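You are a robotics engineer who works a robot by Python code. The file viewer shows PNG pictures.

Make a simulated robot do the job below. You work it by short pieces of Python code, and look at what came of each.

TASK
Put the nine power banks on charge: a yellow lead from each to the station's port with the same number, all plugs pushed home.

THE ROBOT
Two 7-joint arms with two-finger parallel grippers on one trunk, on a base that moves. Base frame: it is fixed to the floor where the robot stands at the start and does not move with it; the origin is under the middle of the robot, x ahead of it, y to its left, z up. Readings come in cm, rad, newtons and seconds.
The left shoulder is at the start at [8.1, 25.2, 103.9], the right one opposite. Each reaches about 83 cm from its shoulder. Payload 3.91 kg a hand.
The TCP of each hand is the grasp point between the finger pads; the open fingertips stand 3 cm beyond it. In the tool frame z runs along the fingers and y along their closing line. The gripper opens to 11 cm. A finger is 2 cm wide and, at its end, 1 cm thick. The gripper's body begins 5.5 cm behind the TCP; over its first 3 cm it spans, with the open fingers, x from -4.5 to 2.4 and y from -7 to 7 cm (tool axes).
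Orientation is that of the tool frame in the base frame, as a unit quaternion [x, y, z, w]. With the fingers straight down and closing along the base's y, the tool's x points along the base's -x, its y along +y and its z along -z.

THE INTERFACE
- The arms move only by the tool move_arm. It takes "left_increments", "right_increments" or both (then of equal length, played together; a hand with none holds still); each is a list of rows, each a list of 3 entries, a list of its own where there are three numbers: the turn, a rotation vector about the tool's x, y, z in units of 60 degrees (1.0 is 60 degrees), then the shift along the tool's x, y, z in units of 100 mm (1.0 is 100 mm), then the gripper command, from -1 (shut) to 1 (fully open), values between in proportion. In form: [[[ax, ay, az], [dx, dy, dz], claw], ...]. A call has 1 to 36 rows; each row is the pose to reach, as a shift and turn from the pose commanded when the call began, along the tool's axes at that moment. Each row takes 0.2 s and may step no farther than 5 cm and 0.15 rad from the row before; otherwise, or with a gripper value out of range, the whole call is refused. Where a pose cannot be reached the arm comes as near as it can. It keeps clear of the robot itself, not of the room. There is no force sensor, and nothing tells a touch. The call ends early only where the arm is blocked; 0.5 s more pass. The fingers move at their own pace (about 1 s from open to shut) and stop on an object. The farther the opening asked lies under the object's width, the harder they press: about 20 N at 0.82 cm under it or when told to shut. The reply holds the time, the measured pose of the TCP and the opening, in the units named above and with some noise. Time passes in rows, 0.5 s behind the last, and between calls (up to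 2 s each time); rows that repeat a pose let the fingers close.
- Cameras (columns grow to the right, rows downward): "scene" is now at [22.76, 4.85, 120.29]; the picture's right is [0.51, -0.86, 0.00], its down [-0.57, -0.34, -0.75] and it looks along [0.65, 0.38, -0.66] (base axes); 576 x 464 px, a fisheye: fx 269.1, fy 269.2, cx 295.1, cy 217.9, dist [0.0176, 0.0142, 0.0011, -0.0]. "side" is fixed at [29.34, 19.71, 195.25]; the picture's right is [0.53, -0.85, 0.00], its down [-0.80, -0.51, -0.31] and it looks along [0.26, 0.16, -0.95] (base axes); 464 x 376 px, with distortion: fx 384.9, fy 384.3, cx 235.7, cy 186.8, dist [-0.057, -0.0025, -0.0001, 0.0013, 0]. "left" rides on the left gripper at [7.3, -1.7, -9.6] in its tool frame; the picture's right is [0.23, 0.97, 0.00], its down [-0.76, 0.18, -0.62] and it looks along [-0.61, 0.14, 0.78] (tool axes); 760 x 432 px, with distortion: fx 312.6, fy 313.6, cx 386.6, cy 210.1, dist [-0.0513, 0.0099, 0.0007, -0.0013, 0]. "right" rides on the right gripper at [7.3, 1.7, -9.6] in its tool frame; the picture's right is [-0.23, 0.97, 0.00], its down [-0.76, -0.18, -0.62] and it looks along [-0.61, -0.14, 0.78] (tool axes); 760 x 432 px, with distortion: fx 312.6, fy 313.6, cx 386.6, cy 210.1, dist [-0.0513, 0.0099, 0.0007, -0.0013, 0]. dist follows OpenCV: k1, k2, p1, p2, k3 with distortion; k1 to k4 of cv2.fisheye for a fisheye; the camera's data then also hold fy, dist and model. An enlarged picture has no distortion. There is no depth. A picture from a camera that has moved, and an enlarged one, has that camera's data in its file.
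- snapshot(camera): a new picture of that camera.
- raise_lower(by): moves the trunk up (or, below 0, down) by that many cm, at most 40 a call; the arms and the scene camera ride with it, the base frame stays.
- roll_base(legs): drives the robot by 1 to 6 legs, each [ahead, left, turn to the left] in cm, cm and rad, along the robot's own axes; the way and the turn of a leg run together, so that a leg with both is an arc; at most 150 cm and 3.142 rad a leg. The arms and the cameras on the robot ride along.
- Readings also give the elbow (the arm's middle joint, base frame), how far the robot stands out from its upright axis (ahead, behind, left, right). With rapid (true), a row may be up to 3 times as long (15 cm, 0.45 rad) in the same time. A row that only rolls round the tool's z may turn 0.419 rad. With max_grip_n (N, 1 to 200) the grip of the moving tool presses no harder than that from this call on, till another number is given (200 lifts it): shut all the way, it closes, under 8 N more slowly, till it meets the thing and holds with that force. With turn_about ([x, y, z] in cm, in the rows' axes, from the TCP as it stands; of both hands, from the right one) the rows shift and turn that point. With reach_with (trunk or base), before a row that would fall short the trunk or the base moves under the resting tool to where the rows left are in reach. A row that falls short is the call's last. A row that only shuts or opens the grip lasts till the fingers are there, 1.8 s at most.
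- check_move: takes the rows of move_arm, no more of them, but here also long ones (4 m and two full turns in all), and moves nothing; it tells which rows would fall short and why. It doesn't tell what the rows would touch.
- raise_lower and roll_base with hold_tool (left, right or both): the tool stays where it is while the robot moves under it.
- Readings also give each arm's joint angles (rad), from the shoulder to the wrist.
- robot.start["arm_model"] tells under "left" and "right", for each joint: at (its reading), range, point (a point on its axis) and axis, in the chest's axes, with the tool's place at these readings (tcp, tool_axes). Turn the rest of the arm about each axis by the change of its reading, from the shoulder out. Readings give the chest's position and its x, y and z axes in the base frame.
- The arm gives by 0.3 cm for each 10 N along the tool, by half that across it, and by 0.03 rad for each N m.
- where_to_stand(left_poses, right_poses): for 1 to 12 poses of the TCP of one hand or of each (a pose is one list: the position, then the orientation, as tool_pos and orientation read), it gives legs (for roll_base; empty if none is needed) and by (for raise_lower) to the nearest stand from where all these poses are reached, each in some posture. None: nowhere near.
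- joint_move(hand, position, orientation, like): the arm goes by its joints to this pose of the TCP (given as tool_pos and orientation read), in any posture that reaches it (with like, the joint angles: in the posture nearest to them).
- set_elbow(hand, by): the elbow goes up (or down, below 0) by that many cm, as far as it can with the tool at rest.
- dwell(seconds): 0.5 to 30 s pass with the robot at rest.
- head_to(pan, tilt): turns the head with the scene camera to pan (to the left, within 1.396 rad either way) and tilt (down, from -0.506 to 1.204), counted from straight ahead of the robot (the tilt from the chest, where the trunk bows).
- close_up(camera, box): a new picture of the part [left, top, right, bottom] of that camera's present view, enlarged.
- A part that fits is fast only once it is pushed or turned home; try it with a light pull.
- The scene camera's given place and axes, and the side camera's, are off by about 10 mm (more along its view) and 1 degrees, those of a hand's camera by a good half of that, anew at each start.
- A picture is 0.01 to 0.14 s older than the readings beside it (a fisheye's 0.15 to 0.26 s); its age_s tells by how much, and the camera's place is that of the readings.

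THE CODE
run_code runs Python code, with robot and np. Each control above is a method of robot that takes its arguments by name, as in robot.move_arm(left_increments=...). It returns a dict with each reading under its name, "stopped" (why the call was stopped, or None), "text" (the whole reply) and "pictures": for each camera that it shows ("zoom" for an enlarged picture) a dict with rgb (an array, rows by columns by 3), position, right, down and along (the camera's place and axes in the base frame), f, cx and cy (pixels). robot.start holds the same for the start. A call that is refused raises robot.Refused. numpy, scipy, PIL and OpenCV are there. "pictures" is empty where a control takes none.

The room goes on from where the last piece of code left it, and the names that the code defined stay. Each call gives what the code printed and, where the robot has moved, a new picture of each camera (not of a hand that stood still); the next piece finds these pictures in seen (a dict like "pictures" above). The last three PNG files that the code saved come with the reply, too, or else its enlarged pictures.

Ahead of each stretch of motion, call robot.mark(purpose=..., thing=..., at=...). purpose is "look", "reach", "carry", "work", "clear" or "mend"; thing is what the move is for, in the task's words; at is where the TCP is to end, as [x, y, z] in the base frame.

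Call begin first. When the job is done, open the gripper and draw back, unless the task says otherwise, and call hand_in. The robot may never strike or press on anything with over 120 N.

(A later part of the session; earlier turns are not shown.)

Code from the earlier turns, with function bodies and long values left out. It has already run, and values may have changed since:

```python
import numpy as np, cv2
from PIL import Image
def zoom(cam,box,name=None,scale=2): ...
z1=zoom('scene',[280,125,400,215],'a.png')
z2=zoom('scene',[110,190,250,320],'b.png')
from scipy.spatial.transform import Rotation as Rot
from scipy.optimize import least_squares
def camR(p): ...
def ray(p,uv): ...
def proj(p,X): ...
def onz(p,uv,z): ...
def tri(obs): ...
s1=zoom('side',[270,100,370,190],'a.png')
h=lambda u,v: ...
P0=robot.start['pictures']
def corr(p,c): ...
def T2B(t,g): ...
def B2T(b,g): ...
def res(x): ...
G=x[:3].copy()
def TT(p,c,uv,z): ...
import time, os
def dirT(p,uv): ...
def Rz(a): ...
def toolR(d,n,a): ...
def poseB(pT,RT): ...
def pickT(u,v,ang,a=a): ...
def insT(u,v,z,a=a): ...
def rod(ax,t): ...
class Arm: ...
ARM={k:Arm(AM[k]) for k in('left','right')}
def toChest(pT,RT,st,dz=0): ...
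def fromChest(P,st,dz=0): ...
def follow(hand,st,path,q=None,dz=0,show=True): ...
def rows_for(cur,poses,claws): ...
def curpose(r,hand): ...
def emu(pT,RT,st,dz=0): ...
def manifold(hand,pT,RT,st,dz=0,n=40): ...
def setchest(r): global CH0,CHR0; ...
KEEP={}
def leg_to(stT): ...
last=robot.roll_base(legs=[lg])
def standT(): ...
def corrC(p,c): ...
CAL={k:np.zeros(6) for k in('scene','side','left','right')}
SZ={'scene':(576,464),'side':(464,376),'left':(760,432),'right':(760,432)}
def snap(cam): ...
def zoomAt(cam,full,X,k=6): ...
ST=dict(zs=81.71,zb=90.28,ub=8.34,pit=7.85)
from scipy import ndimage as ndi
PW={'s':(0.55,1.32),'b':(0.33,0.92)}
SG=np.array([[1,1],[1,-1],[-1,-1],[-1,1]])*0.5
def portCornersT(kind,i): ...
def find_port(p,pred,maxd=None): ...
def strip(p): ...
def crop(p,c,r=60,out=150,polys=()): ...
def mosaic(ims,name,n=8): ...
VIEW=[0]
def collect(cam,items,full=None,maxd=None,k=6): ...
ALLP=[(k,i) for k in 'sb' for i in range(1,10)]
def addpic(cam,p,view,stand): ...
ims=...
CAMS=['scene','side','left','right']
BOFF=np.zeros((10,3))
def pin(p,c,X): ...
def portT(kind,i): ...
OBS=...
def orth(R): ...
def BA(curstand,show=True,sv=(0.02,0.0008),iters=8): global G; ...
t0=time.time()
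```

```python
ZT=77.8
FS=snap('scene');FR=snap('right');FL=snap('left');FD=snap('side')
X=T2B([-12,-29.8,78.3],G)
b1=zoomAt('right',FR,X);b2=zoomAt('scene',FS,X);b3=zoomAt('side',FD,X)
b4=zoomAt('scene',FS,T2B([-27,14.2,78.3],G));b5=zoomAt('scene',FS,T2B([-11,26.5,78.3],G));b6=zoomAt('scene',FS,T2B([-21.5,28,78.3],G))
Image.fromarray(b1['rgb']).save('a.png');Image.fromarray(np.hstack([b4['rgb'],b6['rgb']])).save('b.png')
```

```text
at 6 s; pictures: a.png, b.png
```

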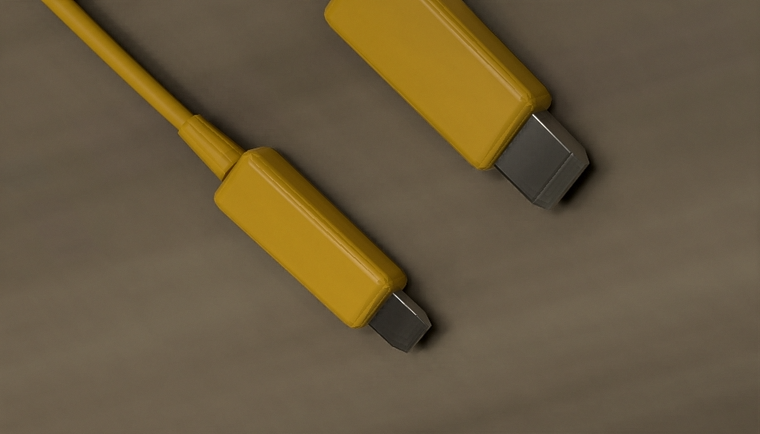

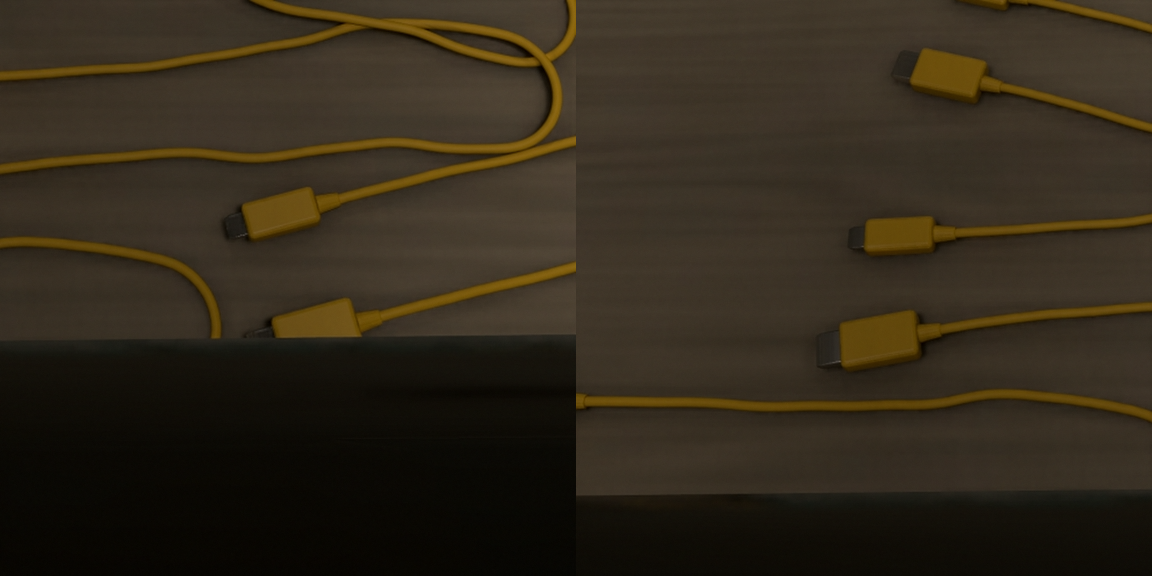

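```python
DIM={'A':np.array([2.6,1.8,0.9,0.15]),'C':np.array([2.4,1.25,0.7,0.15])}
ML={'A':0.9,'C':0.65}
_k=np.arange(400);_z=1-2*(_k+.5)/400;_ph=_k*2.39996;_N=np.c_[np.sqrt(1-_z**2)*np.cos(_ph),np.sqrt(1-_z**2)*np.sin(_ph),_z];_S=np.sign(_N)
def bodypts(S,N,dm): return S*(dm[:3]/2-dm[3])+N*dm[3]-[dm[0]/2,0,0]
def pinp(p,X): return pin(p,CAL[p['cam']],np.atleast_2d(X))
def yel(p):
    if 'Y' not in p:
        im=cv2.GaussianBlur(p['rgb'].astype(np.float32),(0,0),0.7);R,Gc,B=im[...,0],im[...,1],im[...,2]
        p['Y']=R-B*1.45;p['Yr']=(R-B)/(R+B+12);p['Gr']=(Gc-R)/(Gc+R+6)
    return p['Y'],p['Yr'],p['Gr']
def sil(p,t,R,dm,ns=90):
    uv=pinp(p,bodypts(_S,_N,dm)@R.T+t);hi=cv2.convexHull(uv.astype(np.float32),returnPoints=False).ravel();a=hi;b=np.roll(hi,-1)
    ln=np.linalg.norm(uv[b]-uv[a],axis=1);cs=np.r_[0,np.cumsum(ln)];s=(np.arange(ns)+.5)/ns*cs[-1];j=np.searchsorted(cs,s)-1;f=((s-cs[j])/ln[j])[:,None]
    S=_S[a[j]]*(1-f)+_S[b[j]]*f;N=_N[a[j]]*(1-f)+_N[b[j]]*f;tt=(uv[b[j]]-uv[a[j]])/ln[j][:,None];nn=np.c_[tt[:,1],-tt[:,0]]
    xy=pinp(p,bodypts(S,N,dm)@R.T+t);nn*=np.sign(((xy-xy.mean(0))*nn).sum(1))[:,None];return S,N,xy,nn,cs[-1]
def edges(p,t,R,dm,rng,nogreen=False,keep=None):
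    S,N,xy,nn,per=sil(p,t,R,dm);Y,Yr,Gr=yel(p);H,W=Y.shape;hw=max(4,rng*per/8)
    s=np.arange(-hw-4,hw+4.01,.5);q=xy[:,None]+s[None,:,None]*nn[:,None];m=lambda A:ndi.map_coordinates(A,[q[...,1],q[...,0]],order=1,mode='nearest')
    y,yr,gr=m(Y),m(Yr),m(Gr);out=[]
    for k in range(len(xy)):
        cand=np.nonzero((yr[k,:-1]>0.42)&(yr[k,1:]<=0.42))[0];cand=cand[(cand>=7)&(cand<len(s)-8)]
        if not len(cand):continue
        j=cand[np.argmin(np.abs(s[cand]))];dv=np.clip(-np.gradient(y[k])[j-7:j+6],0,None)**2
        if dv.sum()<4:continue
        o=(dv*s[j-7:j+6]).sum()/dv.sum();e=xy[k]+o*nn[k]
        if not(5<e[0]<W-6 and 5<e[1]<H-6):continue
        if nogreen and gr[k,j+7]>0.08:continue
        P=bodypts(S[k],N[k],dm)
        if P[0]<-dm[0]+.2 and abs(P[1])<0.4:continue
        if keep is not None and not keep(P):continue
        out.append(np.r_[S[k],N[k],e,nn[k]])
    return np.array(out).reshape(-1,10)
def eres(p,E,t,R,dm): return ((pinp(p,bodypts(E[:,:3],E[:,3:6],dm)@R.T+t)-E[:,6:8])*E[:,8:]).sum(1) if len(E) else np.zeros(0)
def lying(x,kind,zt=None,dm=None):
    dm=DIM[kind] if dm is None else dm
    return T2B([x[0],x[1],(ZT if zt is None else zt)+dm[2]/2],G)[0],Rz(G[2]+x[2])
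def showfit(p,t,R,kind,out=240,E=None,extra=()):
    xy=sil(p,t,R,DIM[kind],120)[2];w={'A':.6,'C':.41}[kind];hh={'A':.225,'C':.125}[kind];m=ML[kind]
    tip=pinp(p,np.array([[0,w,hh],[m,w,hh],[m,-w,hh],[0,-w,hh]])@R.T+t);al=np.r_[xy,tip]
    im=crop(p,(al.max(0)+al.min(0))/2,np.ptp(al,axis=0).max()*.68,out,[(xy,(255,0,0)),(tip,(0,255,255))]+list(extra));return im
def blob_init(p,kind,guess):
    Y,Yr,Gr=yel(p);us=np.arange(-4,4,.04);U,V=np.meshgrid(guess[0]+us,guess[1]+us,indexing='ij')
    uv=pinp(p,T2B(np.c_[U.ravel(),V.ravel(),np.full(U.size,ZT+DIM[kind][2]*.6)],G));M=(ndi.map_coordinates(Yr,[uv[:,1],uv[:,0]],order=1).reshape(U.shape)>0.42).astype(np.uint8)
    M=cv2.morphologyEx(M,cv2.MORPH_OPEN,cv2.getStructuringElement(cv2.MORPH_ELLIPSE,(23,23)));lab,n=ndi.label(M);best=None
    gc=np.array(guess[:2])-DIM[kind][0]/2*np.array([np.cos(guess[2]),np.sin(guess[2])])
    for k in range(1,n+1):
        P=np.c_[U[lab==k],V[lab==k]];c=P.mean(0)
        if len(P)*.0016<1.5:continue
        if best is None or np.linalg.norm(c-gc)<best[0]:best=(np.linalg.norm(c-gc),c,np.linalg.eigh(np.cov(P.T))[1][:,1])
    _,c,d=best;d=d*np.sign(d@[np.cos(guess[2]),np.sin(guess[2])]);return np.r_[c+d*DIM[kind][0]/2,np.arctan2(d[1],d[0])]
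b1a=zoomAt('right',FR,T2B([-12.8,-28,78.3],G),5)
PL=[('A',[-11.8,-27.5,.41],[b1a,b2,b3]),('C',[-10,-31.5,.39],[b1,b2,b3]),('C',[-25,15.6,1.8],[b4]),('A',[-23.9,29,1.73],[b6]),('C',[-20,28.8,1.7],[b6]),('A',[-13,27.7,1.4],[b5]),('C',[-8.8,26.6,1.4],[b5])]
xs=[blob_init(ps[-1 if len(ps)==1 else 1],k,g) for k,g,ps in PL];print(np.array(xs))
def fitall(PL,xs,rngs=(.4,.3,.15,.1,.06),fitdim=True):
    global ZT
    x=np.r_[ZT,DIM['A'],DIM['C'],np.ravel(xs)];x00=x.copy()
    for rng in rngs:
        un=lambda x:(x[0],{'A':x[1:5],'C':x[5:9]},x[9:].reshape(-1,3))
        zt,D,XS=un(x);Es=[[edges(p,*lying(q,k,zt,D[k]),D[k],rng) for p in ps] for (k,g,ps),q in zip(PL,XS)]
        def f(x):
            zt,D,XS=un(x);return np.concatenate([eres(p,E,*lying(q,k,zt,D[k]),D[k]) for (k,g,ps),q,EE in zip(PL,XS,Es) for p,E in zip(ps,EE)]+[(x[:9]-x00[:9])/np.r_[1,[.3,.3,.3,.05]*2]*(1 if fitdim else np.r_[1,[300]*8])])
        so=least_squares(f,x,loss='soft_l1',x_scale='jac');x=so.x
    ZT,D,XS=un(x);DIM.update(D);print('rms',np.sqrt(np.mean(so.fun**2)),'ZT',ZT,np.array2string(x[1:9],precision=3));return XS
xs=fitall(PL,xs);print(xs)
mosaic([showfit(p,*lying(q,k),k,200) for (k,g,ps),q in zip(PL,xs) for p in ps],'a.png',6)
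```

```text
[[-12.03 -27.59   0.41]
 [-10.33 -31.47   0.4 ]
 [-25.14  15.56   1.82]
 [-24.11  29.07   1.74]
 [-19.93  28.76   1.61]
 [-12.84  27.63   1.3 ]
 [ -8.77  26.63   1.3 ]]
rms 0.662396979592872 ZT 77.84964652793452 [2.728 1.68  0.84  0.181 2.514 1.252 0.752 0.154]
[[-11.8  -27.54   0.45]
 [-10.07 -31.36   0.43]
 [-25.18  15.69   1.83]
 [-24.14  29.25   1.75]
 [-19.94  28.92   1.62]
 [-12.8   27.8    1.33]
 [ -8.74  26.78   1.32]]
at 6 s; pictures: a.png
```

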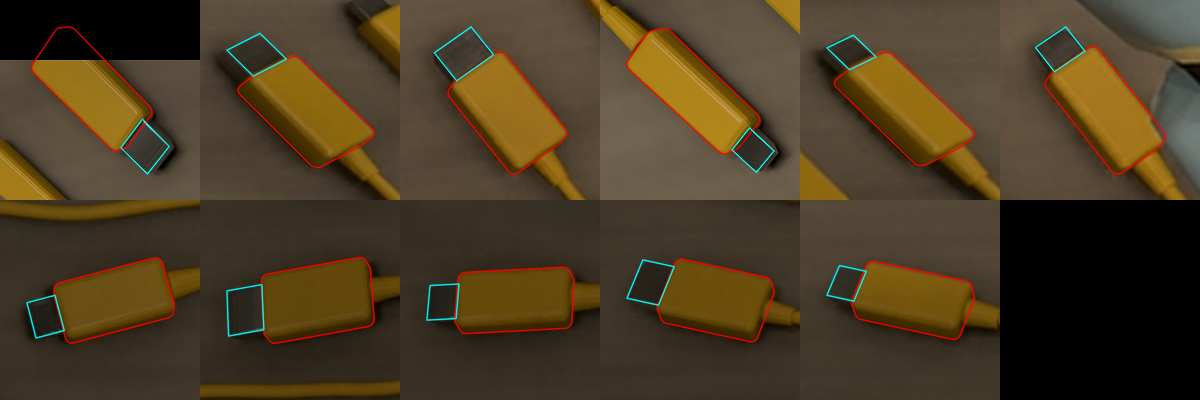

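```python
MOUNT={}
for hand in('left','right'):
    ts=[];Rs=[]
    for r,p in((robot.start,P0[hand]),(last,last['pictures'][hand])):
        t,R=curpose(r,hand);ts.append(R.T@(p['position']-t));Rs.append(R.T@camR(p))
    MOUNT[hand]=(np.mean(ts,0),orth(np.mean(Rs,0)));print(hand,np.array(ts),np.array2string(MOUNT[hand][1].T,precision=4))
def toolpose(p):
    t,R=MOUNT[p['cam']];Rt=orth(camR(p))@R.T;return p['position']-Rt@t,Rt
def toT(t,R): return B2T(t,G)[0],Rz(-G[2])@R
def toB(t,R): return T2B(t,G)[0],Rz(G[2])@R
tp,Rp=toolpose(FR)
f1=zoomAt('right',FR,tp+Rp@[0,5.5,2.4]);f2=zoomAt('right',FR,tp+Rp@[0,-5.5,2.4])
ims=[]
for f,s in((f1,1),(f2,-1)):
    Q=pinp(f,np.array([[1,5.5*s,1],[1,5.5*s,3],[-1,5.5*s,3],[-1,5.5*s,1]])@Rp.T+tp);Q2=pinp(f,np.array([[1,5.5*s,3],[1,6.5*s,3],[1,6.5*s,1],[1,5.5*s,1]])@Rp.T+tp)
    f=dict(f);f['rgb']=(255*(f['rgb']/255.)**.55).astype(np.uint8)
    ims.append(crop(f,Q.mean(0),220,440,[(Q,(255,0,0)),(Q2,(255,255,0))]))
mosaic(ims,'a.png')
```

```text
Traceback (most recent call last):
  File "code20", line 5, in <module>
    for r,p in((robot.start,P0[hand]),(last,last['pictures'][hand])):
                                            ~~~~~~~~~~~~~~~~^^^^^^
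KeyError: 'left'
at 6 s; pictures: none, as the robot has not moved
```

```python
MOUNT={}
for hand,F in(('left',FL),('right',FR)):
    ts=[];Rs=[]
    for r,p in((robot.start,P0[hand]),(last,F)):
        t,R=curpose(r,hand);ts.append(R.T@(p['position']-t));Rs.append(R.T@camR(p))
    MOUNT[hand]=(np.mean(ts,0),orth(np.mean(Rs,0)));print(hand,np.array(ts),np.array2string(MOUNT[hand][1].T,precision=4))
def toolpose(p):
    t,R=MOUNT[p['cam']];Rt=orth(camR(p))@R.T;return p['position']-Rt@t,Rt
def toT(t,R): return B2T(t,G)[0],Rz(-G[2])@R
def toB(t,R): return T2B(t,G)[0],Rz(G[2])@R
tp,Rp=toolpose(FR)
f1=zoomAt('right',FR,tp+Rp@[0,5.5,2.4]);f2=zoomAt('right',FR,tp+Rp@[0,-5.5,2.4])
ims=[]
for f,s in((f1,1),(f2,-1)):
    Q=pinp(f,np.array([[1,5.5*s,1],[1,5.5*s,3],[-1,5.5*s,3],[-1,5.5*s,1]])@Rp.T+tp);Q2=pinp(f,np.array([[1,5.5*s,3],[1,6.5*s,3],[1,6.5*s,1],[1,5.5*s,1]])@Rp.T+tp)
    f=dict(f);f['rgb']=(255*(f['rgb']/255.)**.55).astype(np.uint8)
    ims.append(crop(f,Q.mean(0),220,440,[(Q,(255,0,0)),(Q2,(255,255,0))]))
mosaic(ims,'a.png')
```

```text
left [[ 7.3  -1.7  -9.68]
 [ 7.43 -1.65 -9.47]] [[ 0.2288  0.9735 -0.0016]
 [-0.7613  0.1779 -0.6236]
 [-0.6068  0.1439  0.7818]]
right [[ 7.3   1.79 -9.73]
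 [ 7.24  1.68 -9.67]] [[-0.2278  0.9737  0.0004]
 [-0.763  -0.1783 -0.6213]
 [-0.6049 -0.1418  0.7836]]
at 6 s; pictures: a.png
```

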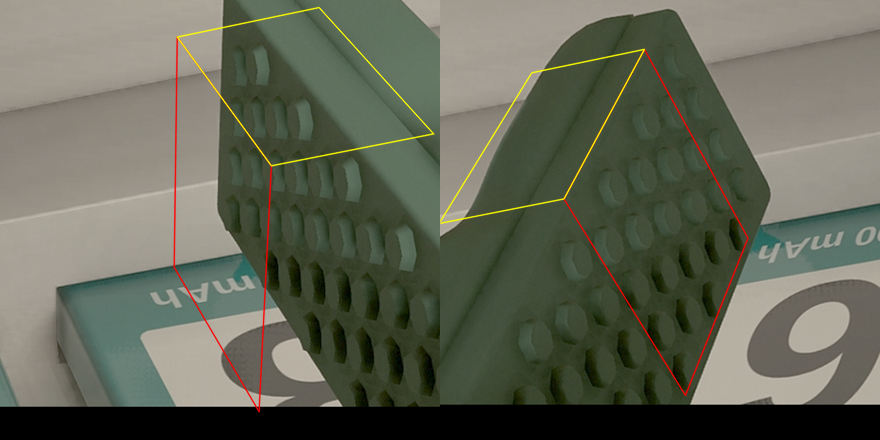

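```python
MOUNT['left']=(np.array([7.3,-1.7,-9.63]),None);MOUNT['right']=(np.array([7.3,1.7,-9.63]),None)
def mk(s):
    c=np.array([7.3,1.7*s,0]);c/=np.linalg.norm(c);ang=np.arccos(0.7826);al=-c*np.sin(ang)+np.array([0,0,np.cos(ang)]);ri=np.array([-c[1],c[0],0]);return np.array([ri,np.cross(al,ri),al]).T
for hand,s in(('left',-1),('right',1)): MOUNT[hand]=(MOUNT[hand][0],mk(s));print(np.array2string(mk(s).T,precision=4))
FT={}
for hand,F in(('right',FR),('left',FL)):
    tp,Rp=toolpose(F)
    for s in(1,-1):
        f=zoomAt(hand,F,tp+Rp@[0.3,5.7*s,3.0],4.5);FT[hand,s]=f
def gam(im,g=.55): return (255*(im/255.)**g).astype(np.uint8)
Image.fromarray(gam(np.hstack([FT['right',1]['rgb'],FT['right',-1]['rgb']]))).save('a.png')
Image.fromarray(gam(np.hstack([FT['left',1]['rgb'],FT['left',-1]['rgb']]))).save('b.png')
print([f['rgb'].shape for f in FT.values()])
```

```text
[[ 0.2268  0.9739  0.    ]
 [-0.7622  0.1775 -0.6225]
 [-0.6063  0.1412  0.7826]]
[[-0.2268  0.9739  0.    ]
 [-0.7622 -0.1775 -0.6225]
 [-0.6063 -0.1412  0.7826]]
[(434, 760, 3), (434, 760, 3), (434, 760, 3), (434, 760, 3)]
at 6 s; pictures: a.png, b.png
```

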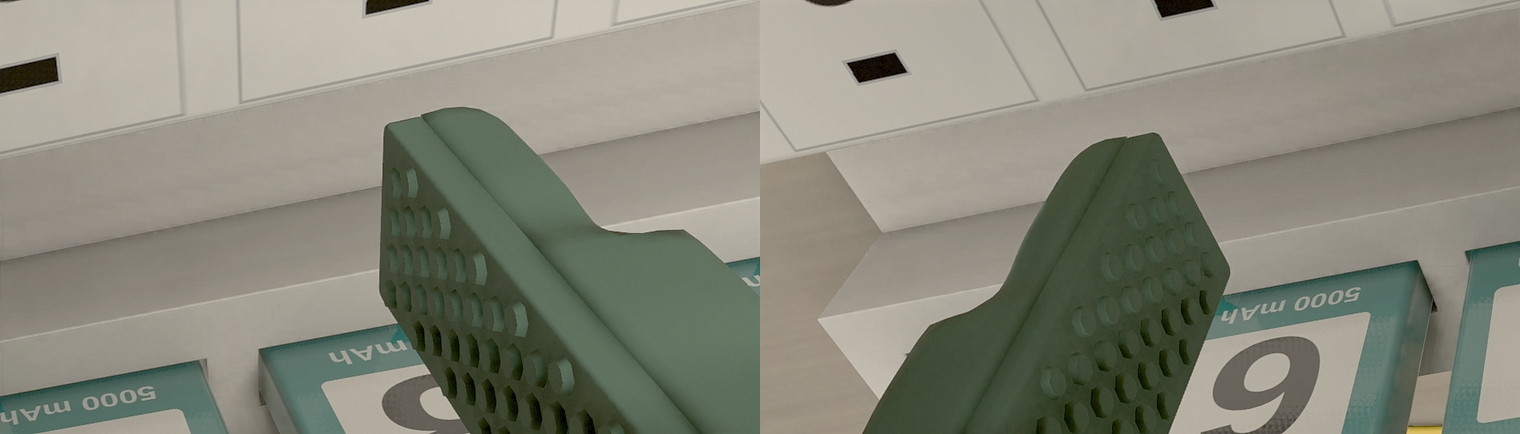

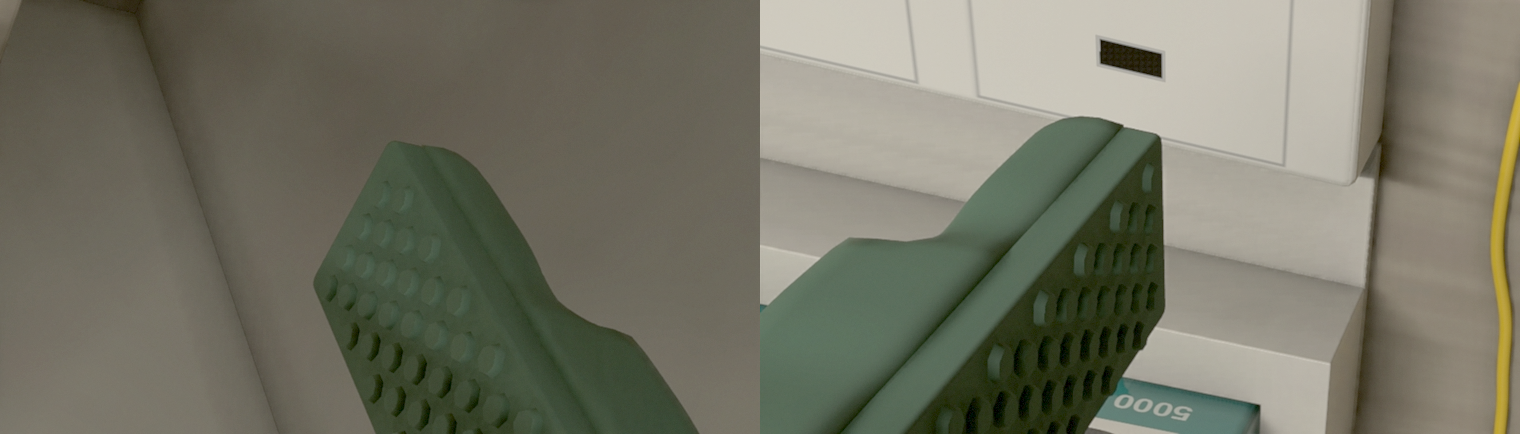

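```python
FOBS=[]
for (hand,s),cs in {('right',1):[(385,123),(380,298)],('right',-1):[(398,132),(471,274)],('left',1):[(392,140),(313,285)],('left',-1):[(402,136),(405,311)]}.items():
    f=FT[hand,s]
    for sx,uv in zip((1,-1),cs): FOBS.append((hand,np.array([f['f'],f['cx'],f['cy']]),sx,s,5.5,np.array(uv,float)))
FG=np.array([1,0.03,3.0])
def fres(C,fg):
    r=[]
    for hand,K,sx,s,hw,uv in FOBS:
        t,R=MOUNT[hand];c=C[CAMS.index(hand)];Y=(np.array([sx*fg[0],s*(hw+fg[1]),fg[2]])-t-R@c[:3])@(R@Rot.from_rotvec(c[3:]).as_matrix());r+=list((K[0]*Y[:2]/Y[2]+K[1:]-uv)/2.5)
    return np.r_[r,(fg-[.98,.04,2.98])/.04]
def BA(curstand,show=True,sv=(0.02,0.0008),iters=8):
    global G,FG
    views=sorted({o['view'] for o in OBS});stands=sorted({o['stand'] for o in OBS}-{curstand});nv=len(views);ns=len(stands);N=len(OBS)
    I=np.array([o['i'] for o in OBS]);B=np.array([o['kind']=='b' for o in OBS]);CI=np.array([CAMS.index(o['cam']) for o in OBS]);VI=np.array([views.index(o['view']) for o in OBS])
    SI=np.array([stands.index(o['stand']) if o['stand']!=curstand and o['cam']!='side' else ns for o in OBS])
    R0=np.array([orth(camR(o['p'])) for o in OBS]);T0=np.array([o['p']['position'] for o in OBS]);K=np.array([[o['p']['f'],o['p']['cx'],o['p']['cy']] for o in OBS]);Q=np.array([o['Q'] for o in OBS])
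    def unpack(x): return x[:3],x[3:7],x[7:11],x[11:35].reshape(4,6),x[35:62].reshape(9,3),x[65:65+3*ns].reshape(-1,3),x[65+3*ns:].reshape(-1,6)
    def f(x):
        g,(zs,zb,ub,pit),pw,C,BO,SO,V=unpack(x)
        c=np.c_[B*ub,(5-I)*pit,np.where(B,zb,zs)]+B[:,None]*BO[I-1];w=np.where(B[:,None],pw[2:],pw[:2])
        X=c[:,None,:]+np.concatenate([SG[None]*w[:,None,:],np.zeros((N,4,1))],2);gg=g+np.vstack([SO,np.zeros(3)])[SI];cs,sn=np.cos(gg[:,2:3]),np.sin(gg[:,2:3])
        X=np.stack([gg[:,0:1]+cs*X[...,0]-sn*X[...,1],gg[:,1:2]+sn*X[...,0]+cs*X[...,1],X[...,2]],2)
        cc=C[CI]+V[VI];t=T0+np.einsum('nij,nj->ni',R0,cc[:,:3]);R=R0@Rot.from_rotvec(cc[:,3:]).as_matrix();Y=(X-t[:,None])@R
        r=[((K[:,None,:1]*Y[...,:2]/Y[...,2:]+K[:,None,1:]-Q)/0.8).ravel()]
        for k,s in enumerate((1,1,.55,.55)): r+=[C[k,:3]/(np.array([.8,.8,1.5])*s),C[k,3:]/(0.012*s)]
        r+=[(BO/[.02,.02,.01]).ravel(),(SO/[.1,.1,.001]).ravel(),(V/np.repeat(sv,3)).ravel(),fres(C,x[62:65])]
        return np.concatenate(r)
    x=np.r_[G,ST['zs'],ST['zb'],ST['ub'],ST['pit'],PW['s'],PW['b'],np.concatenate([CAL[c] for c in CAMS]),BOFF[1:].ravel(),FG,np.zeros(3*ns+6*nv)]
    for it in range(iters):
        r=f(x)
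        if it<3:J=np.array([(f(x+1e-6*e)-r)/1e-6 for e in np.eye(len(x))]).T
        w=np.ones(len(r))
        if it>1:w[:8*N]=1/np.sqrt(1+(r[:8*N]/2)**2)
        H=(J*w[:,None]**2).T@J;x=x-np.linalg.solve(H,J.T@(w**2*r))
    g,s4,pw,C,BO,SO,V=unpack(x);sd=unpack(np.sqrt(np.diag(np.linalg.inv(H))));FG=x[62:65].copy()
    G=g.copy();ST.update(zip(('zs','zb','ub','pit'),s4));PW['s']=tuple(pw[:2]);PW['b']=tuple(pw[2:]);BOFF[1:]=BO
    for k,c in enumerate(CAMS):CAL[c]=C[k].copy()
    rr=f(x)[:8*N].reshape(-1,8)*.8
    if show:
        with np.printoptions(precision=3):
            print('G',g,sd[0],'st',s4,sd[1],'pw',pw);k=np.array([1,1,1,57.3,57.3,57.3])
            for j,c in enumerate(CAMS):print(c,C[j]*k,sd[3][j]*k)
            print('FG',FG,'fres',np.abs(fres(C,FG)).max(),'BOmax',np.abs(BO).max(0),'SO',SO);print('Vmax',np.abs(V).max(0)*k);print('rms',np.sqrt((rr**2).mean()),[(o['cam'],o['kind'],o['i'],o['view'],round(float(np.abs(e).max()),1)) for o,e in zip(OBS,rr) if np.abs(e).max()>3])
    return dict(zip(views,V))
BA(1);xs=fitall(PL,xs,rngs=(.3,.15,.1,.06));print(xs)
```

```text
G [64.088 42.816  0.737] [0.051 0.04  0.001] st [81.132 89.857  8.546  8.033] [0.1   0.098 0.018 0.007] pw [0.566 1.333 0.341 0.949]
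scene [ 0.264  0.563 -2.384 -0.652 -1.182  0.866] [0.046 0.089 0.089 0.076 0.044 0.047]
side [-0.271  0.241 -1.624 -0.066  0.031 -0.564] [0.198 0.303 0.104 0.151 0.095 0.063]
left [ 0.108  0.227  0.428  0.205 -0.152 -0.249] [0.019 0.037 0.094 0.088 0.052 0.048]
right [-0.353  0.087  0.016 -0.32  -0.087 -0.093] [0.021 0.041 0.095 0.112 0.058 0.054]
FG [0.969 0.028 2.988] fres 1.150686281860385 BOmax [0.006 0.008 0.004] SO [[-0.031  0.04  -0.001]]
Vmax [0.005 0.01  0.012 0.042 0.03  0.014]
rms 0.29317012907626105 []
rms 0.7193286085928184 ZT 77.72472735245597 [2.752 1.687 0.865 0.184 2.539 1.258 0.769 0.158]
[[-11.88 -27.76   0.44]
 [-10.14 -31.62   0.43]
 [-25.36  15.81   1.83]
 [-24.31  29.47   1.75]
 [-20.08  29.14   1.62]
 [-12.89  28.01   1.33]
 [ -8.8   26.98   1.32]]
at 6 s; pictures: none, as the robot has not moved
```

```python
from scipy.spatial.transform import Slerp
AT=np.radians(48);DC={'A':-1.8,'C':-1.62}
FULL={}
def cur_tool(hand):
    p=snap(hand);FULL[hand]=p;return toolpose(p)
CLAW={'left':1.0,'right':1.0}
def claw(w): return float(np.clip(w/5.5-1,-1,1))
def densify(P,smooth=0.12,vs=3.6,ws=0.135):
    ts=np.array([p for p,R in P]);Rs=Rot.from_matrix([R for p,R in P])
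    c=[max(np.linalg.norm(ts[i+1]-ts[i])/vs,(Rs[i+1]*Rs[i].inv()).magnitude()/ws,1e-3) for i in range(len(P)-1)];s=np.r_[0,np.cumsum(c)]
    u=np.linspace(0,s[-1],400);pos=np.array([np.interp(u,s,ts[:,k]) for k in range(3)]).T;q=Slerp(s,Rs)(np.clip(u,0,s[-1])).as_quat()
    for i in range(1,400):
        if q[i]@q[i-1]<0:q[i]*=-1
    X=np.c_[pos,q]
    if len(P)>2:
        sg=min(smooth*s[-1],0.8)/s[-1]*400;pad=np.r_[2*X[0]-X[:0:-1],X,2*X[-1]-X[-2::-1]];X=ndi.gaussian_filter1d(pad,sg,axis=0)[399:799]
    return X
def plan(P,vs=3.6,ws=0.135,n=None,ease=(1.5,2.5)):
    X=densify(P,vs=vs,ws=ws);Rq=Rot.from_quat(X[:,3:])
    c=np.r_[0,np.cumsum(np.maximum(np.linalg.norm(np.diff(X[:,:3],axis=0),axis=1)/vs,(Rq[1:]*Rq[:-1].inv()).magnitude()/ws)+1e-9)]
    N=max(n or 1,1)
    while True:
        k=np.arange(N)+.5;v=np.minimum(1,np.minimum((k+.5)/(ease[0]+1),(N-k+.5)/(ease[1]+1)))
        if v.sum()>=c[-1]:break
        N+=1
    s=np.cumsum(v)/v.sum()*c[-1];Y=np.array([np.interp(s,c,X[:,k]) for k in range(7)]).T
    return [(y[:3],Rot.from_quat(y[3:]).as_matrix()) for y in Y]
def simarm(hand,poses):
    A=ARM[hand];q=np.array(last[hand+'_joint angles']);ch=np.array(last['chest position']);cr=orth(np.array(last['chest axes']).T);out=[]
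    for p,R in poses:
        q,ok=A.ik(cr.T@(p-ch),cr.T@R,q,30);Ps=B2T(A.fk(q)[2]@cr.T+ch,G);out.append((ok,q,Ps[3],Ps[5]))
    return out
def status(hand):
    t,R=toT(*curpose(last,hand));print(f"t={last['time_s']} stop={last['stopped']} {hand} tcp",t,'w',last[hand+'_width'],'q',np.array(last[hand+'_joint angles']),'elb',B2T(last[hand+'_elbow'],G)[0].round(1),'chz',last['chest position'][2])
def go(hand,WT,purpose=None,thing='yellow lead',w=None,wspan=(0,.7),dry=False,hold=0,kw={},**pk):
    global last
    cur=cur_tool(hand);poses=plan([cur]+[toB(*x) for x in WT],**pk);poses+=[poses[-1]]*hold;N=len(poses)
    c0=CLAW[hand];c1=c0 if w is None else (-1 if w<=0 else claw(w));cl=c0+(c1-c0)*np.clip(((np.arange(N)+1)/N-wspan[0])/(wspan[1]-wspan[0]),0,1)
    rows=rows_for(cur,poses,cl)
    if N>36: raise Exception(f'too many rows {N}')
    ck=robot.check_move(**{hand+'_increments':rows})['text']
    if dry or 'every row is in reach' not in ck:
        print(N,'rows:',ck)
        for (p,R),(ok,q,e,wr) in list(zip(poses,simarm(hand,poses)))[(N-1)%4::4]:print(B2T(p,G)[0].round(1),ok,q,'elb',e.round(0),'wr',wr.round(0))
        if not dry: raise Exception('not in reach')
        return
    if purpose: robot.mark(purpose=purpose,thing=thing,at=[float(x) for x in poses[-1][0]])
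    last=robot.move_arm(**{hand+'_increments':rows},**kw);CLAW[hand]=c1;status(hand)
    t,R=cur_tool(hand);print('   err',(B2T(t,G)-B2T(poses[-1][0],G))[0],np.degrees(Rz(-G[2])@Rot.from_matrix(R@poses[-1][1].T).as_rotvec()))
    if last['stopped']: print(last['text'])
def graspT(x,kind,a=AT,clear=0.12,dc=None):
    d=np.array([np.cos(x[2]),np.sin(x[2]),0]);R=toolR(d,[0,0,1],a);c=np.array([x[0],x[1],ZT+clear])+d*(DC[kind] if dc is None else dc)
    return c-R@[-1,0,3],R
def pregrasp(g,back=2.0,up=2.5): return g[0]-back*g[1][:,2]+[0,0,up],g[1]
xM=np.array([-29.4,14.9,1.79]);pg=pregrasp(graspT(xM,'A'));print(pg[0])
go('right',[(pg[0]+[2,-3,6],pg[1]),pg],w=3.6,dry=True)
```

```text
[-28.35  10.17  84.43]
16 rows: every row is in reach
[-10.3  -6.6  98.6] True [ 1.62  0.73 -0.88  1.8   1.58 -1.96  1.34] elb [-27. -30. 105.] wr [ -7. -10. 117.]
[-17.4  -0.5  95. ] True [ 1.39  0.77 -0.81  2.03  1.7  -1.71  1.91] elb [-30. -31. 100.] wr [-13.  -9. 111.]
[-24.6   5.7  91.2] True [ 1.1   0.81 -0.8   2.28  1.59 -1.33  2.4 ] elb [-35. -33.  95.] wr [-21.  -7. 105.]
[-28.3  10.2  84.4] True [ 0.91  0.74 -0.92  2.3   1.31 -1.15  2.5 ] elb [-39. -31.  91.] wr [-25.  -4.  97.]
at 6 s; pictures: scene, side
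```

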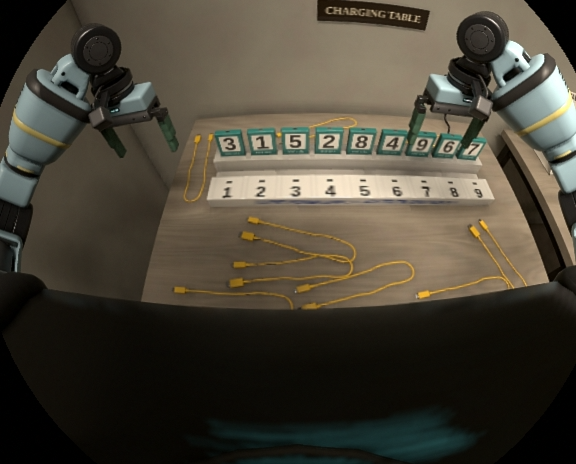

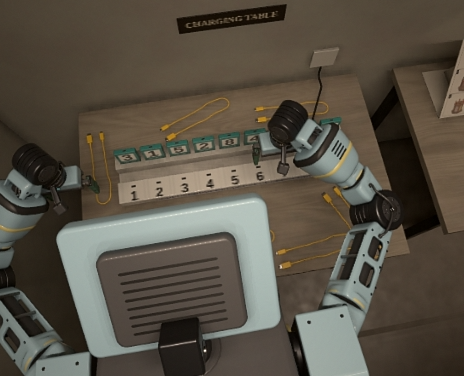

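```python
go('right',[(pg[0]+[2,-3,6],pg[1]),pg],'reach','yellow lead for number 6, station plug',w=3.6)
FR=FULL['right']
c1=zoomAt('right',FR,lying(xM,'A')[0]-[0,0,0],4);c2=zoomAt('right',FR,lying(xs[2],'C')[0],4)
Image.fromarray(np.hstack([c1['rgb'],c2['rgb']])).save('a.png')
```

```text
t=9.4 stop=None right tcp [-28.48  10.28  84.28] w 3.62 q [ 1.19  0.83 -1.25  2.29  1.35 -0.92  2.56] elb [-34.9 -32.6  96.2] chz 114.54
   err [ 0.04  0.11 -0.3 ] [-0.07 -0.22 -0.04]
at 9 s; pictures: scene, right, side, a.png
```

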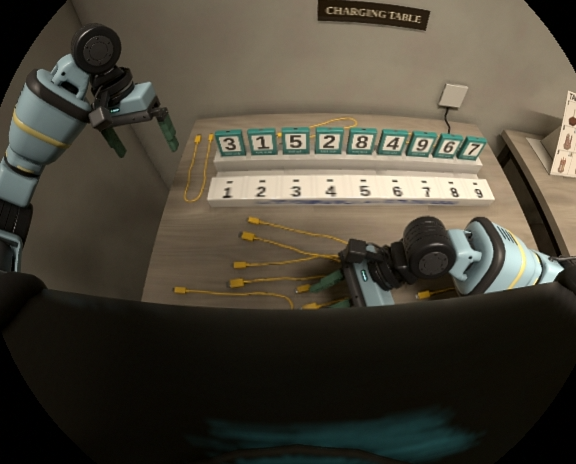

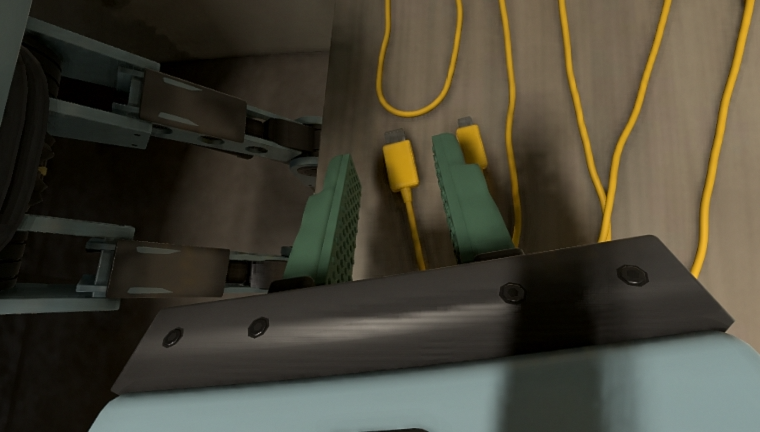

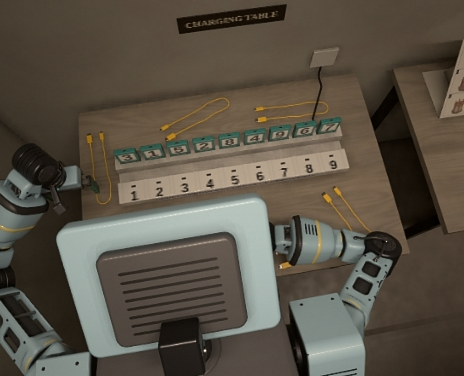

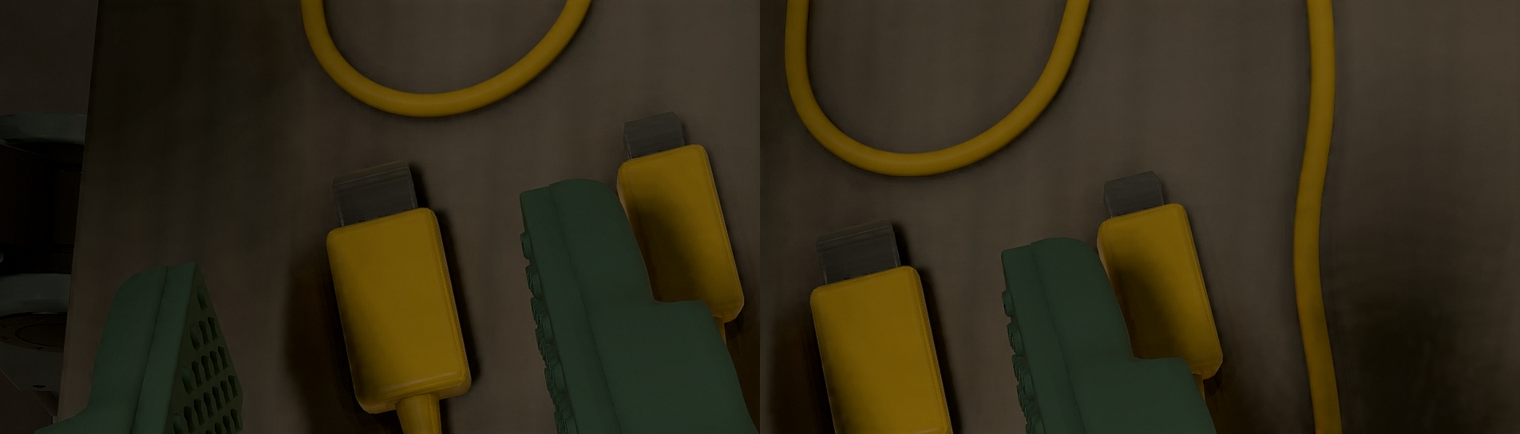

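```python
def fkpose(hand,r=None):
    r=r or last;ch=np.array(r['chest position']);cr=orth(np.array(r['chest axes']).T);t,R,_,_=ARM[hand].fk(r[hand+'_joint angles']);return cr@t+ch,cr@R
def cmp3(hand):
    a=toolpose(FULL[hand]);b=curpose(last,hand);c=fkpose(hand)
    print('read-cam',b[0]-a[0],np.degrees(Rot.from_matrix(b[1]@a[1].T).as_rotvec()),'fk-cam',c[0]-a[0],np.degrees(Rot.from_matrix(c[1]@a[1].T).as_rotvec()))
cmp3('right')
def fit_lying(ps,kind,x0,rngs=(.5,.3,.15,.08,.05),freez=False,nogreen=True):
    x=np.r_[x0[:3],0];dm=DIM[kind]
    for rng in rngs:
        Es=[edges(p,*lying(x,kind,ZT+x[3]),dm,rng,nogreen) for p in ps]
        f=lambda x:np.concatenate([eres(p,E,*lying(x,kind,ZT+x[3]),dm) for p,E in zip(ps,Es)]+[[x[3]/(0.3 if freez and rng<.2 else 0.001)]])
        so=least_squares(f,x,loss='cauchy' if rng<.2 else 'soft_l1',x_scale='jac');x=so.x
    print(kind,'fit',np.array2string(x,precision=3),'n',len(so.fun),'med',np.median(np.abs(so.fun)).round(2));return x
c1=zoomAt('right',FR,lying(xM,'A')[0]+Rz(G[2]+1.79)@[-1,0,0],4)
xa=fit_lying([c1],'A',blob_init(c1,'A',xM));xa2=fit_lying([c1],'A',xa,(.1,.08,.05),True)
xc=fit_lying([c2],'C',xs[2],(.2,.1,.08,.05),True)
mosaic([gam(showfit(c1,*lying(xa2,'A',ZT+xa2[3]),'A',400)),gam(showfit(c2,*lying(xc,'C',ZT+xc[3]),'C',400))],'a.png')
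g=zoomAt('right',FR,T2B([-45,12,55],G),1.8);Image.fromarray(gam(g['rgb'],.45)).save('b.png');KEEP['legs1']=(FR,g)
```

```text
read-cam [-0.13 -0.11  0.15] [-0.04  0.21  0.18] fk-cam [-0.16  0.15  0.08] [0.12 0.04 0.12]
A fit [-29.39   14.822   1.823   0.   ] n 60 med 0.26
A fit [-29.358  14.758   1.824   0.174] n 64 med 0.36
C fit [-25.276  15.975   1.831  -0.234] n 54 med 0.15
at 9 s; pictures: a.png, b.png
```

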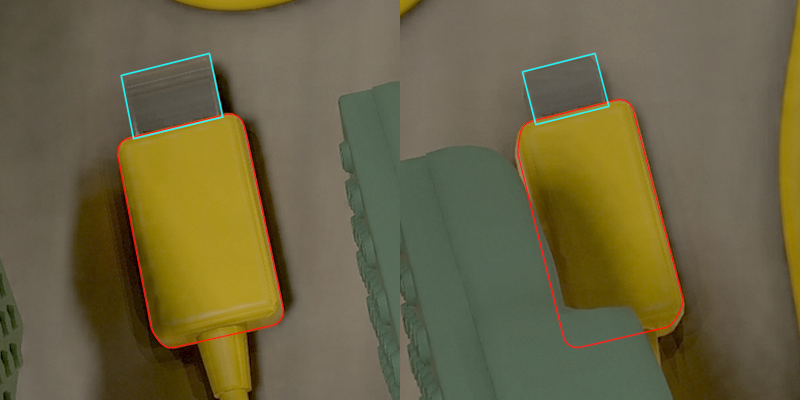

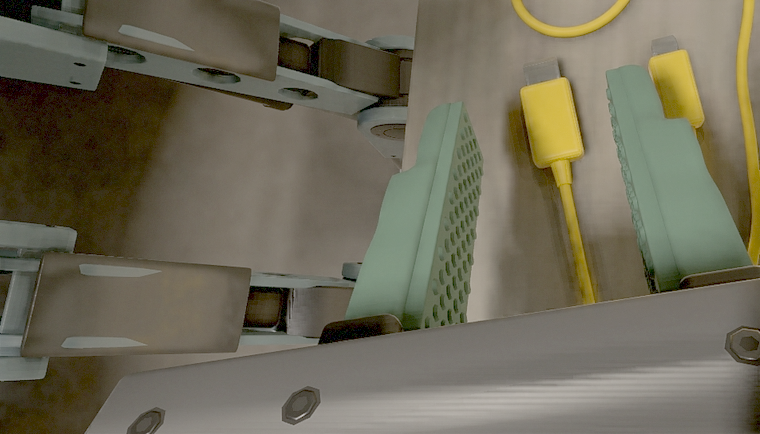

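```python
EST={};EV={}
def rawsnap(cam):
    p=robot.snapshot(camera=cam)['pictures'][cam];p['cam']=cam;return p
def measure(hand):
    a=toolpose(rawsnap(hand));b=curpose(last,hand);c=fkpose(hand);w=[1,1,.6]
    return np.average([a[0],b[0],c[0]],0,w),Rot.from_matrix([a[1],b[1],c[1]]).mean(w).as_matrix()
def fuse(hand,pred=None,q=1e3):
    t,R=measure(hand)
    if pred is None or np.linalg.norm(pred[0]-t)>0.35: EST[hand]=(t,R);EV[hand]=.06**2
    else:
        v=EV[hand]+q*q;K=v/(v+.06**2);EV[hand]=v*(1-K);EST[hand]=(pred[0]+K*(t-pred[0]),Rot.from_rotvec(max(K,.5)*Rot.from_matrix(R@pred[1].T).as_rotvec()).as_matrix()@pred[1])
    return t,R
def setpose(p):
    if p['cam'] in EST:
        t,R=EST[p['cam']];tm,Rm=MOUNT[p['cam']];p['position']=t+R@tm;p['right'],p['down'],p['along']=(R@Rm).T
    return p
def snap(cam): return setpose(rawsnap(cam))
def zoomAt(cam,full,X,k=6):
    W,H=SZ[cam];u,v=proj(corrC(full,CAL[cam]),X)[0];w,hh=W/k/2,H/k/2
    u=np.clip(u,w,W-w);v=np.clip(v,hh,H-hh)
    p=robot.close_up(camera=cam,box=[int(u-w),int(v-hh),int(u+w),int(v+hh)])['pictures']['zoom'];p['cam']=cam;return setpose(p)
def cur_tool(hand): FULL[hand]=snap(hand);return EST[hand]
def run_rows(hand,poses,cl,purpose,thing,kw={},quiet=False):
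    global last
    cur=EST[hand];rows=rows_for(cur,poses,cl)
    if purpose: robot.mark(purpose=purpose,thing=thing,at=[float(x) for x in poses[-1][0]])
    last=robot.move_arm(**{hand+'_increments':rows},**kw);CLAW[hand]=float(cl[-1]);status(hand)
    d=np.linalg.norm(poses[-1][0]-cur[0])+15*Rot.from_matrix(poses[-1][1]@cur[1].T).magnitude()
    t,R=fuse(hand,poses[-1],0.015+0.002*d);FULL[hand]=snap(hand)
    print('   err',(B2T(t,G)-B2T(poses[-1][0],G))[0],np.degrees(Rz(-G[2])@Rot.from_matrix(R@poses[-1][1].T).as_rotvec()))
    if last['stopped']: print(last['text'])
def go(hand,WT,purpose=None,thing='yellow lead',w=None,wspan=(0,.7),dry=False,hold=0,then=(),kw={},**pk):
    cur=cur_tool(hand);poses=plan([cur]+[toB(*x) for x in WT],**pk);poses+=[poses[-1]]*hold;N=len(poses)
    cw=lambda w:-1 if w<=0 else claw(w)
    c0=CLAW[hand];c1=c0 if w is None else cw(w);cl=list(c0+(c1-c0)*np.clip(((np.arange(N)+1)/N-wspan[0])/(wspan[1]-wspan[0]),0,1))
    for x in then: poses.append(poses[-1]);cl.append(cw(x))
    N=len(poses)
    if N>36: raise Exception(f'too many rows {N}')
    ck=robot.check_move(**{hand+'_increments':rows_for(cur,poses,cl)})['text']
    if dry or 'every row is in reach' not in ck:
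        print(N,'rows:',ck)
        for (p,R),(ok,q,e,wr) in list(zip(poses,simarm(hand,poses)))[(N-1)%4::4]:print(B2T(p,G)[0].round(1),ok,q,'elb',e.round(0),'wr',wr.round(0))
        if not dry: raise Exception('not in reach')
        return
    run_rows(hand,poses,cl,purpose,thing,kw)
fuse('right');fuse('left');FR=snap('right')
c1=zoomAt('right',FR,lying(xa,'A')[0]+Rz(G[2]+1.79)@[-1,0,0],4);xa=fit_lying([c1],'A',xa,(.2,.1,.08,.05));PRE1=c1
g=graspT(xa,'A',clear=0.13)
go('right',[g],'reach','yellow lead for number 6, station plug',vs=1.6,then=(0,))
FR=FULL['right'];c3=zoomAt('right',FR,lying(xa,'A')[0]+Rz(G[2]+1.79)@[-1,0,0],3.5);Image.fromarray(gam(c3['rgb'],.7)).save('a.png')
```

```text
A fit [-29.482  14.912   1.822   0.   ] n 68 med 0.36
t=11.5 stop=None right tcp [-28.68  11.52  80.89] w 1.6 q [ 1.16  0.78 -1.31  2.2   1.34 -0.89  2.48] elb [-34.6 -31.4  94.7] chz 114.54
   err [ 0.   -0.17  0.22] [-0.04  0.35  0.14]
at 12 s; pictures: scene, right, side, a.png
```

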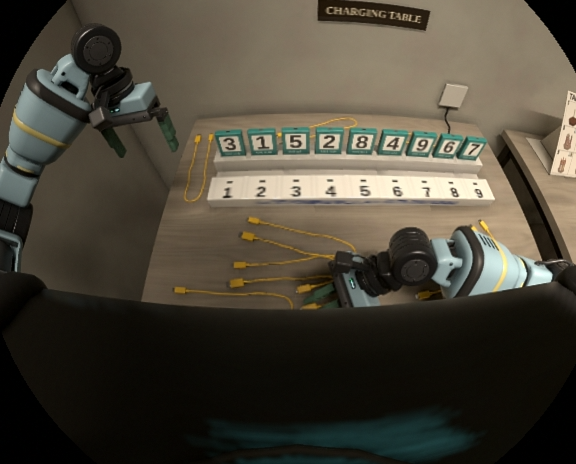

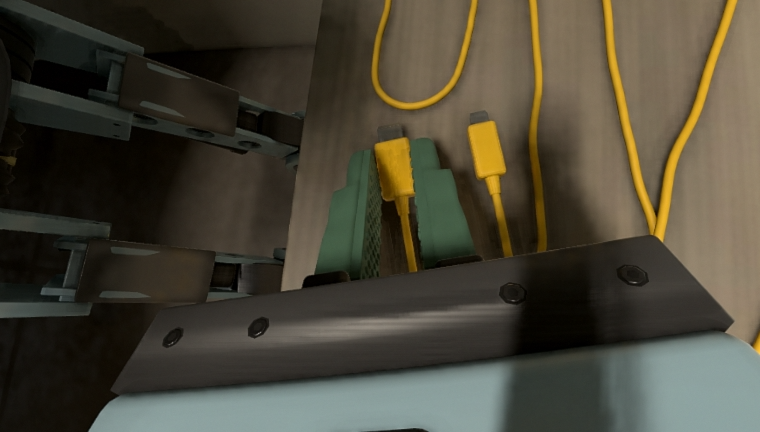

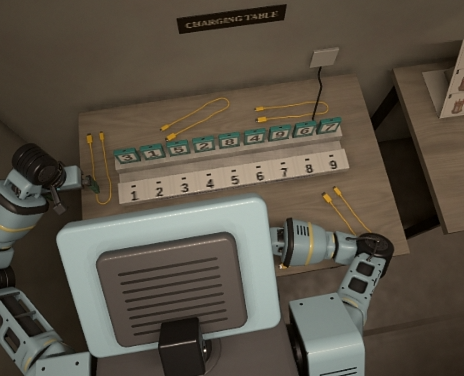

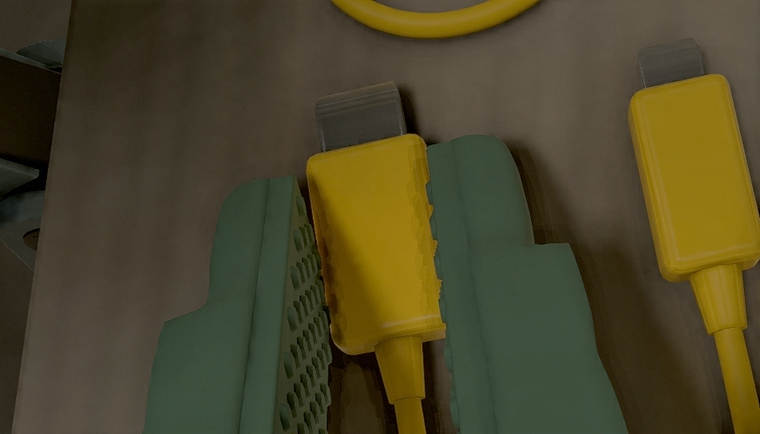

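```python
def held_pose(x):
    # plug frame in the tool frame: x = shoulder position(3), tilt a, yaw, roll
    R=toolR([1,0,0],[0,0,1],x[3]).T@Rot.from_rotvec([x[5],0,x[4]]).as_matrix();return x[:3],R
def held_nom(kind,a=AT,clear=0.13,dc=None):
    R=toolR([1,0,0],[0,0,1],a).T;return np.r_[np.array([-1,0,3])-R@[DC[kind] if dc is None else dc,0,clear-DIM[kind][2]/2],a,0,0]
def held_world(hand,x,tp=None):
    t,R=tp or EST[hand];a,b=held_pose(x);return t+R@a,R@b
def fit_held(hand,p,kind,x0,rngs=(.4,.25,.12,.08,.05),prior=None,sig=(.3,.05,.3,.1,.01,.01),show=True):
    dm=DIM[kind];x=x0.copy();prior=x0 if prior is None else prior;tp=toolpose(p);near=(1 if hand=='right' else -1)*np.sign(held_pose(x0)[1][1,1])
    keep=lambda P:not(P[1]*near>dm[1]/2-.2 and -dm[0]+.15<P[0]<-.33)
    for rng in rngs:
        E=edges(p,*held_world(hand,x,tp),dm,rng,keep=keep)
        f=lambda x:np.r_[eres(p,E,*held_world(hand,x,tp),dm)/0.7,(x-prior)/sig]
        so=least_squares(f,x,loss='cauchy' if rng<.2 else 'soft_l1',x_scale='jac');x=so.x
    sd=np.sqrt(np.diag(np.linalg.inv(so.jac.T@so.jac)));k=np.r_[1,1,1,57.3,57.3,57.3]
    if show:print(kind,'held',x*k,'sd',sd*k,'n',len(E),'med',np.median(np.abs(so.fun[:-6])).round(2))
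    return x
hn=held_nom('A');print(hn*np.r_[1,1,1,57.3,57.3,57.3])
def zoomHeld(hand,x,k=4.5,off=-1.0):
    t,R=held_world(hand,x);return zoomAt(hand,FULL[hand],t+R@[off,0,0],k)
c3=zoomHeld('right',hn);hx=fit_held('right',c3,'A',hn)
c4=zoomAt('right',FR,lying(xc,'C')[0]+Rz(G[2]+1.79)@[-1,0,0],4.5);xc2=fit_lying([c4],'C',xc,(.3,.2,.1,.08,.05),True);xc3=fit_lying([c4],'C',xc,(.3,.2,.1,.08,.05))
t,R=toT(*held_world('right',hx));print('plug in T',t,R[:,0],'height',t[2]-ZT)
mosaic([gam(showfit(c3,*held_world('right',hx),'A',450)),gam(showfit(c4,*lying(xc2,'C',ZT+xc2[3]),'C',450))],'a.png')
```

```text
[ 0.43  0.    4.14 48.    0.    0.  ]
A held [ 0.54 -0.01  4.11 47.97  0.48 -0.03] sd [0.02 0.01 0.02 2.01 0.27 0.52] n 51 med 0.56
C fit [-25.421  15.883   1.826   0.235] n 81 med 0.32
C fit [-25.4    15.984   1.832   0.   ] n 79 med 0.81
plug in T [-29.52  14.87  78.38] [-0.26  0.97  0.  ] height 0.651335877221598
at 12 s; pictures: a.png
```

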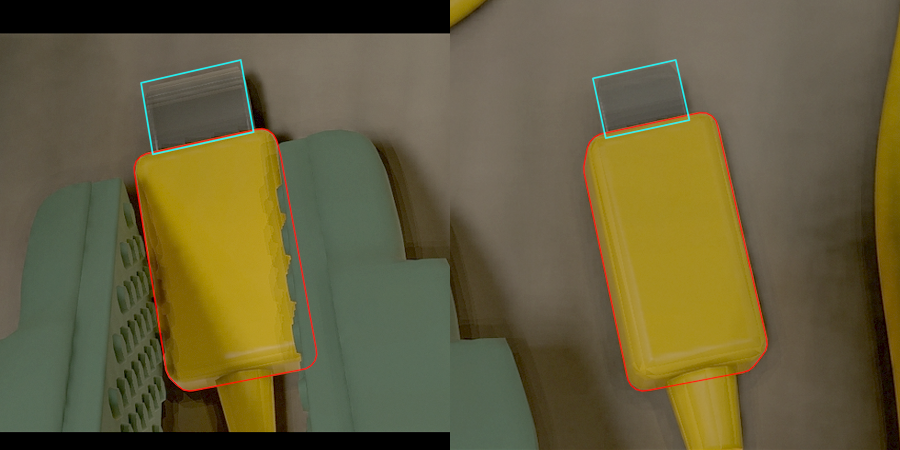

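```python
ZT=77.93
RINS=np.array([[0,0,-1],[0,-1,0],[-1,0,0]],float).T
def toolAt(hx,shoulderT,Rp=RINS):
    a,b=held_pose(hx);R=Rp@b.T;return np.array(shoulderT)-R@a,R
def slerpR(R0,R1,f): return Rot.from_rotvec(f*Rot.from_matrix(R1@R0.T).as_rotvec()).as_matrix()@R0
HP1=c3
hx[3]=AT+np.radians(-0.2);hx[4:]=0
hov=toolAt(hx,portT('s',6)+[0,0,ML['A']+0.9]);t0,R0=toT(*EST['right']);print(hov[0])
W=[(t0+[0,-0.5,5],slerpR(R0,hov[1],.06)),(t0*.5+hov[0]*.5+[0,0,8],slerpR(R0,hov[1],.55)),(hov[0]+[-1,0,4],slerpR(R0,hov[1],.97)),hov]
go('right',W,dry=True)
go('right',W,'carry','yellow lead for number 6, station plug')
h1=zoomHeld('right',hx,3.5,0);Image.fromarray(h1['rgb']).save('a.png')
```

```text
[-2.36 -8.02 86.34]
18 rows: every row is in reach
[-28.1  10.8  84.7] True [ 1.27  0.79 -1.29  2.29  1.33 -1.01  2.54] elb [-33. -32.  97.] wr [-25.  -2.  99.]
[-21.6   6.1  88.8] True [ 1.55  0.79 -1.29  2.26  1.36 -1.31  2.28] elb [-29. -31. 102.] wr [-21.  -2. 106.]
[-14.5   1.   91.3] True [ 1.71  0.81 -1.34  2.21  1.21 -1.47  1.92] elb [-28. -32. 106.] wr [-19.  -3. 110.]
[-7.  -5.1 90.7] True [ 1.75  0.89 -1.45  2.14  0.86 -1.38  1.51] elb [-29. -34. 107.] wr [-17.  -6. 107.]
[-2.4 -8.  86.3] True [ 1.68  0.91 -1.56  2.03  0.53 -1.18  1.35] elb [-30. -34. 106.] wr [-15.  -8. 100.]
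t=15.6 stop=None right tcp [-2.44 -8.2  86.17] w 1.6 q [ 1.67  0.91 -1.54  2.03  0.52 -1.19  1.34] elb [-30.4 -34.7 105.2] chz 114.57
   err [-0.09 -0.04 -0.03] [-0.29 -0.14  0.16]
at 16 s; pictures: scene, right, side, a.png
```

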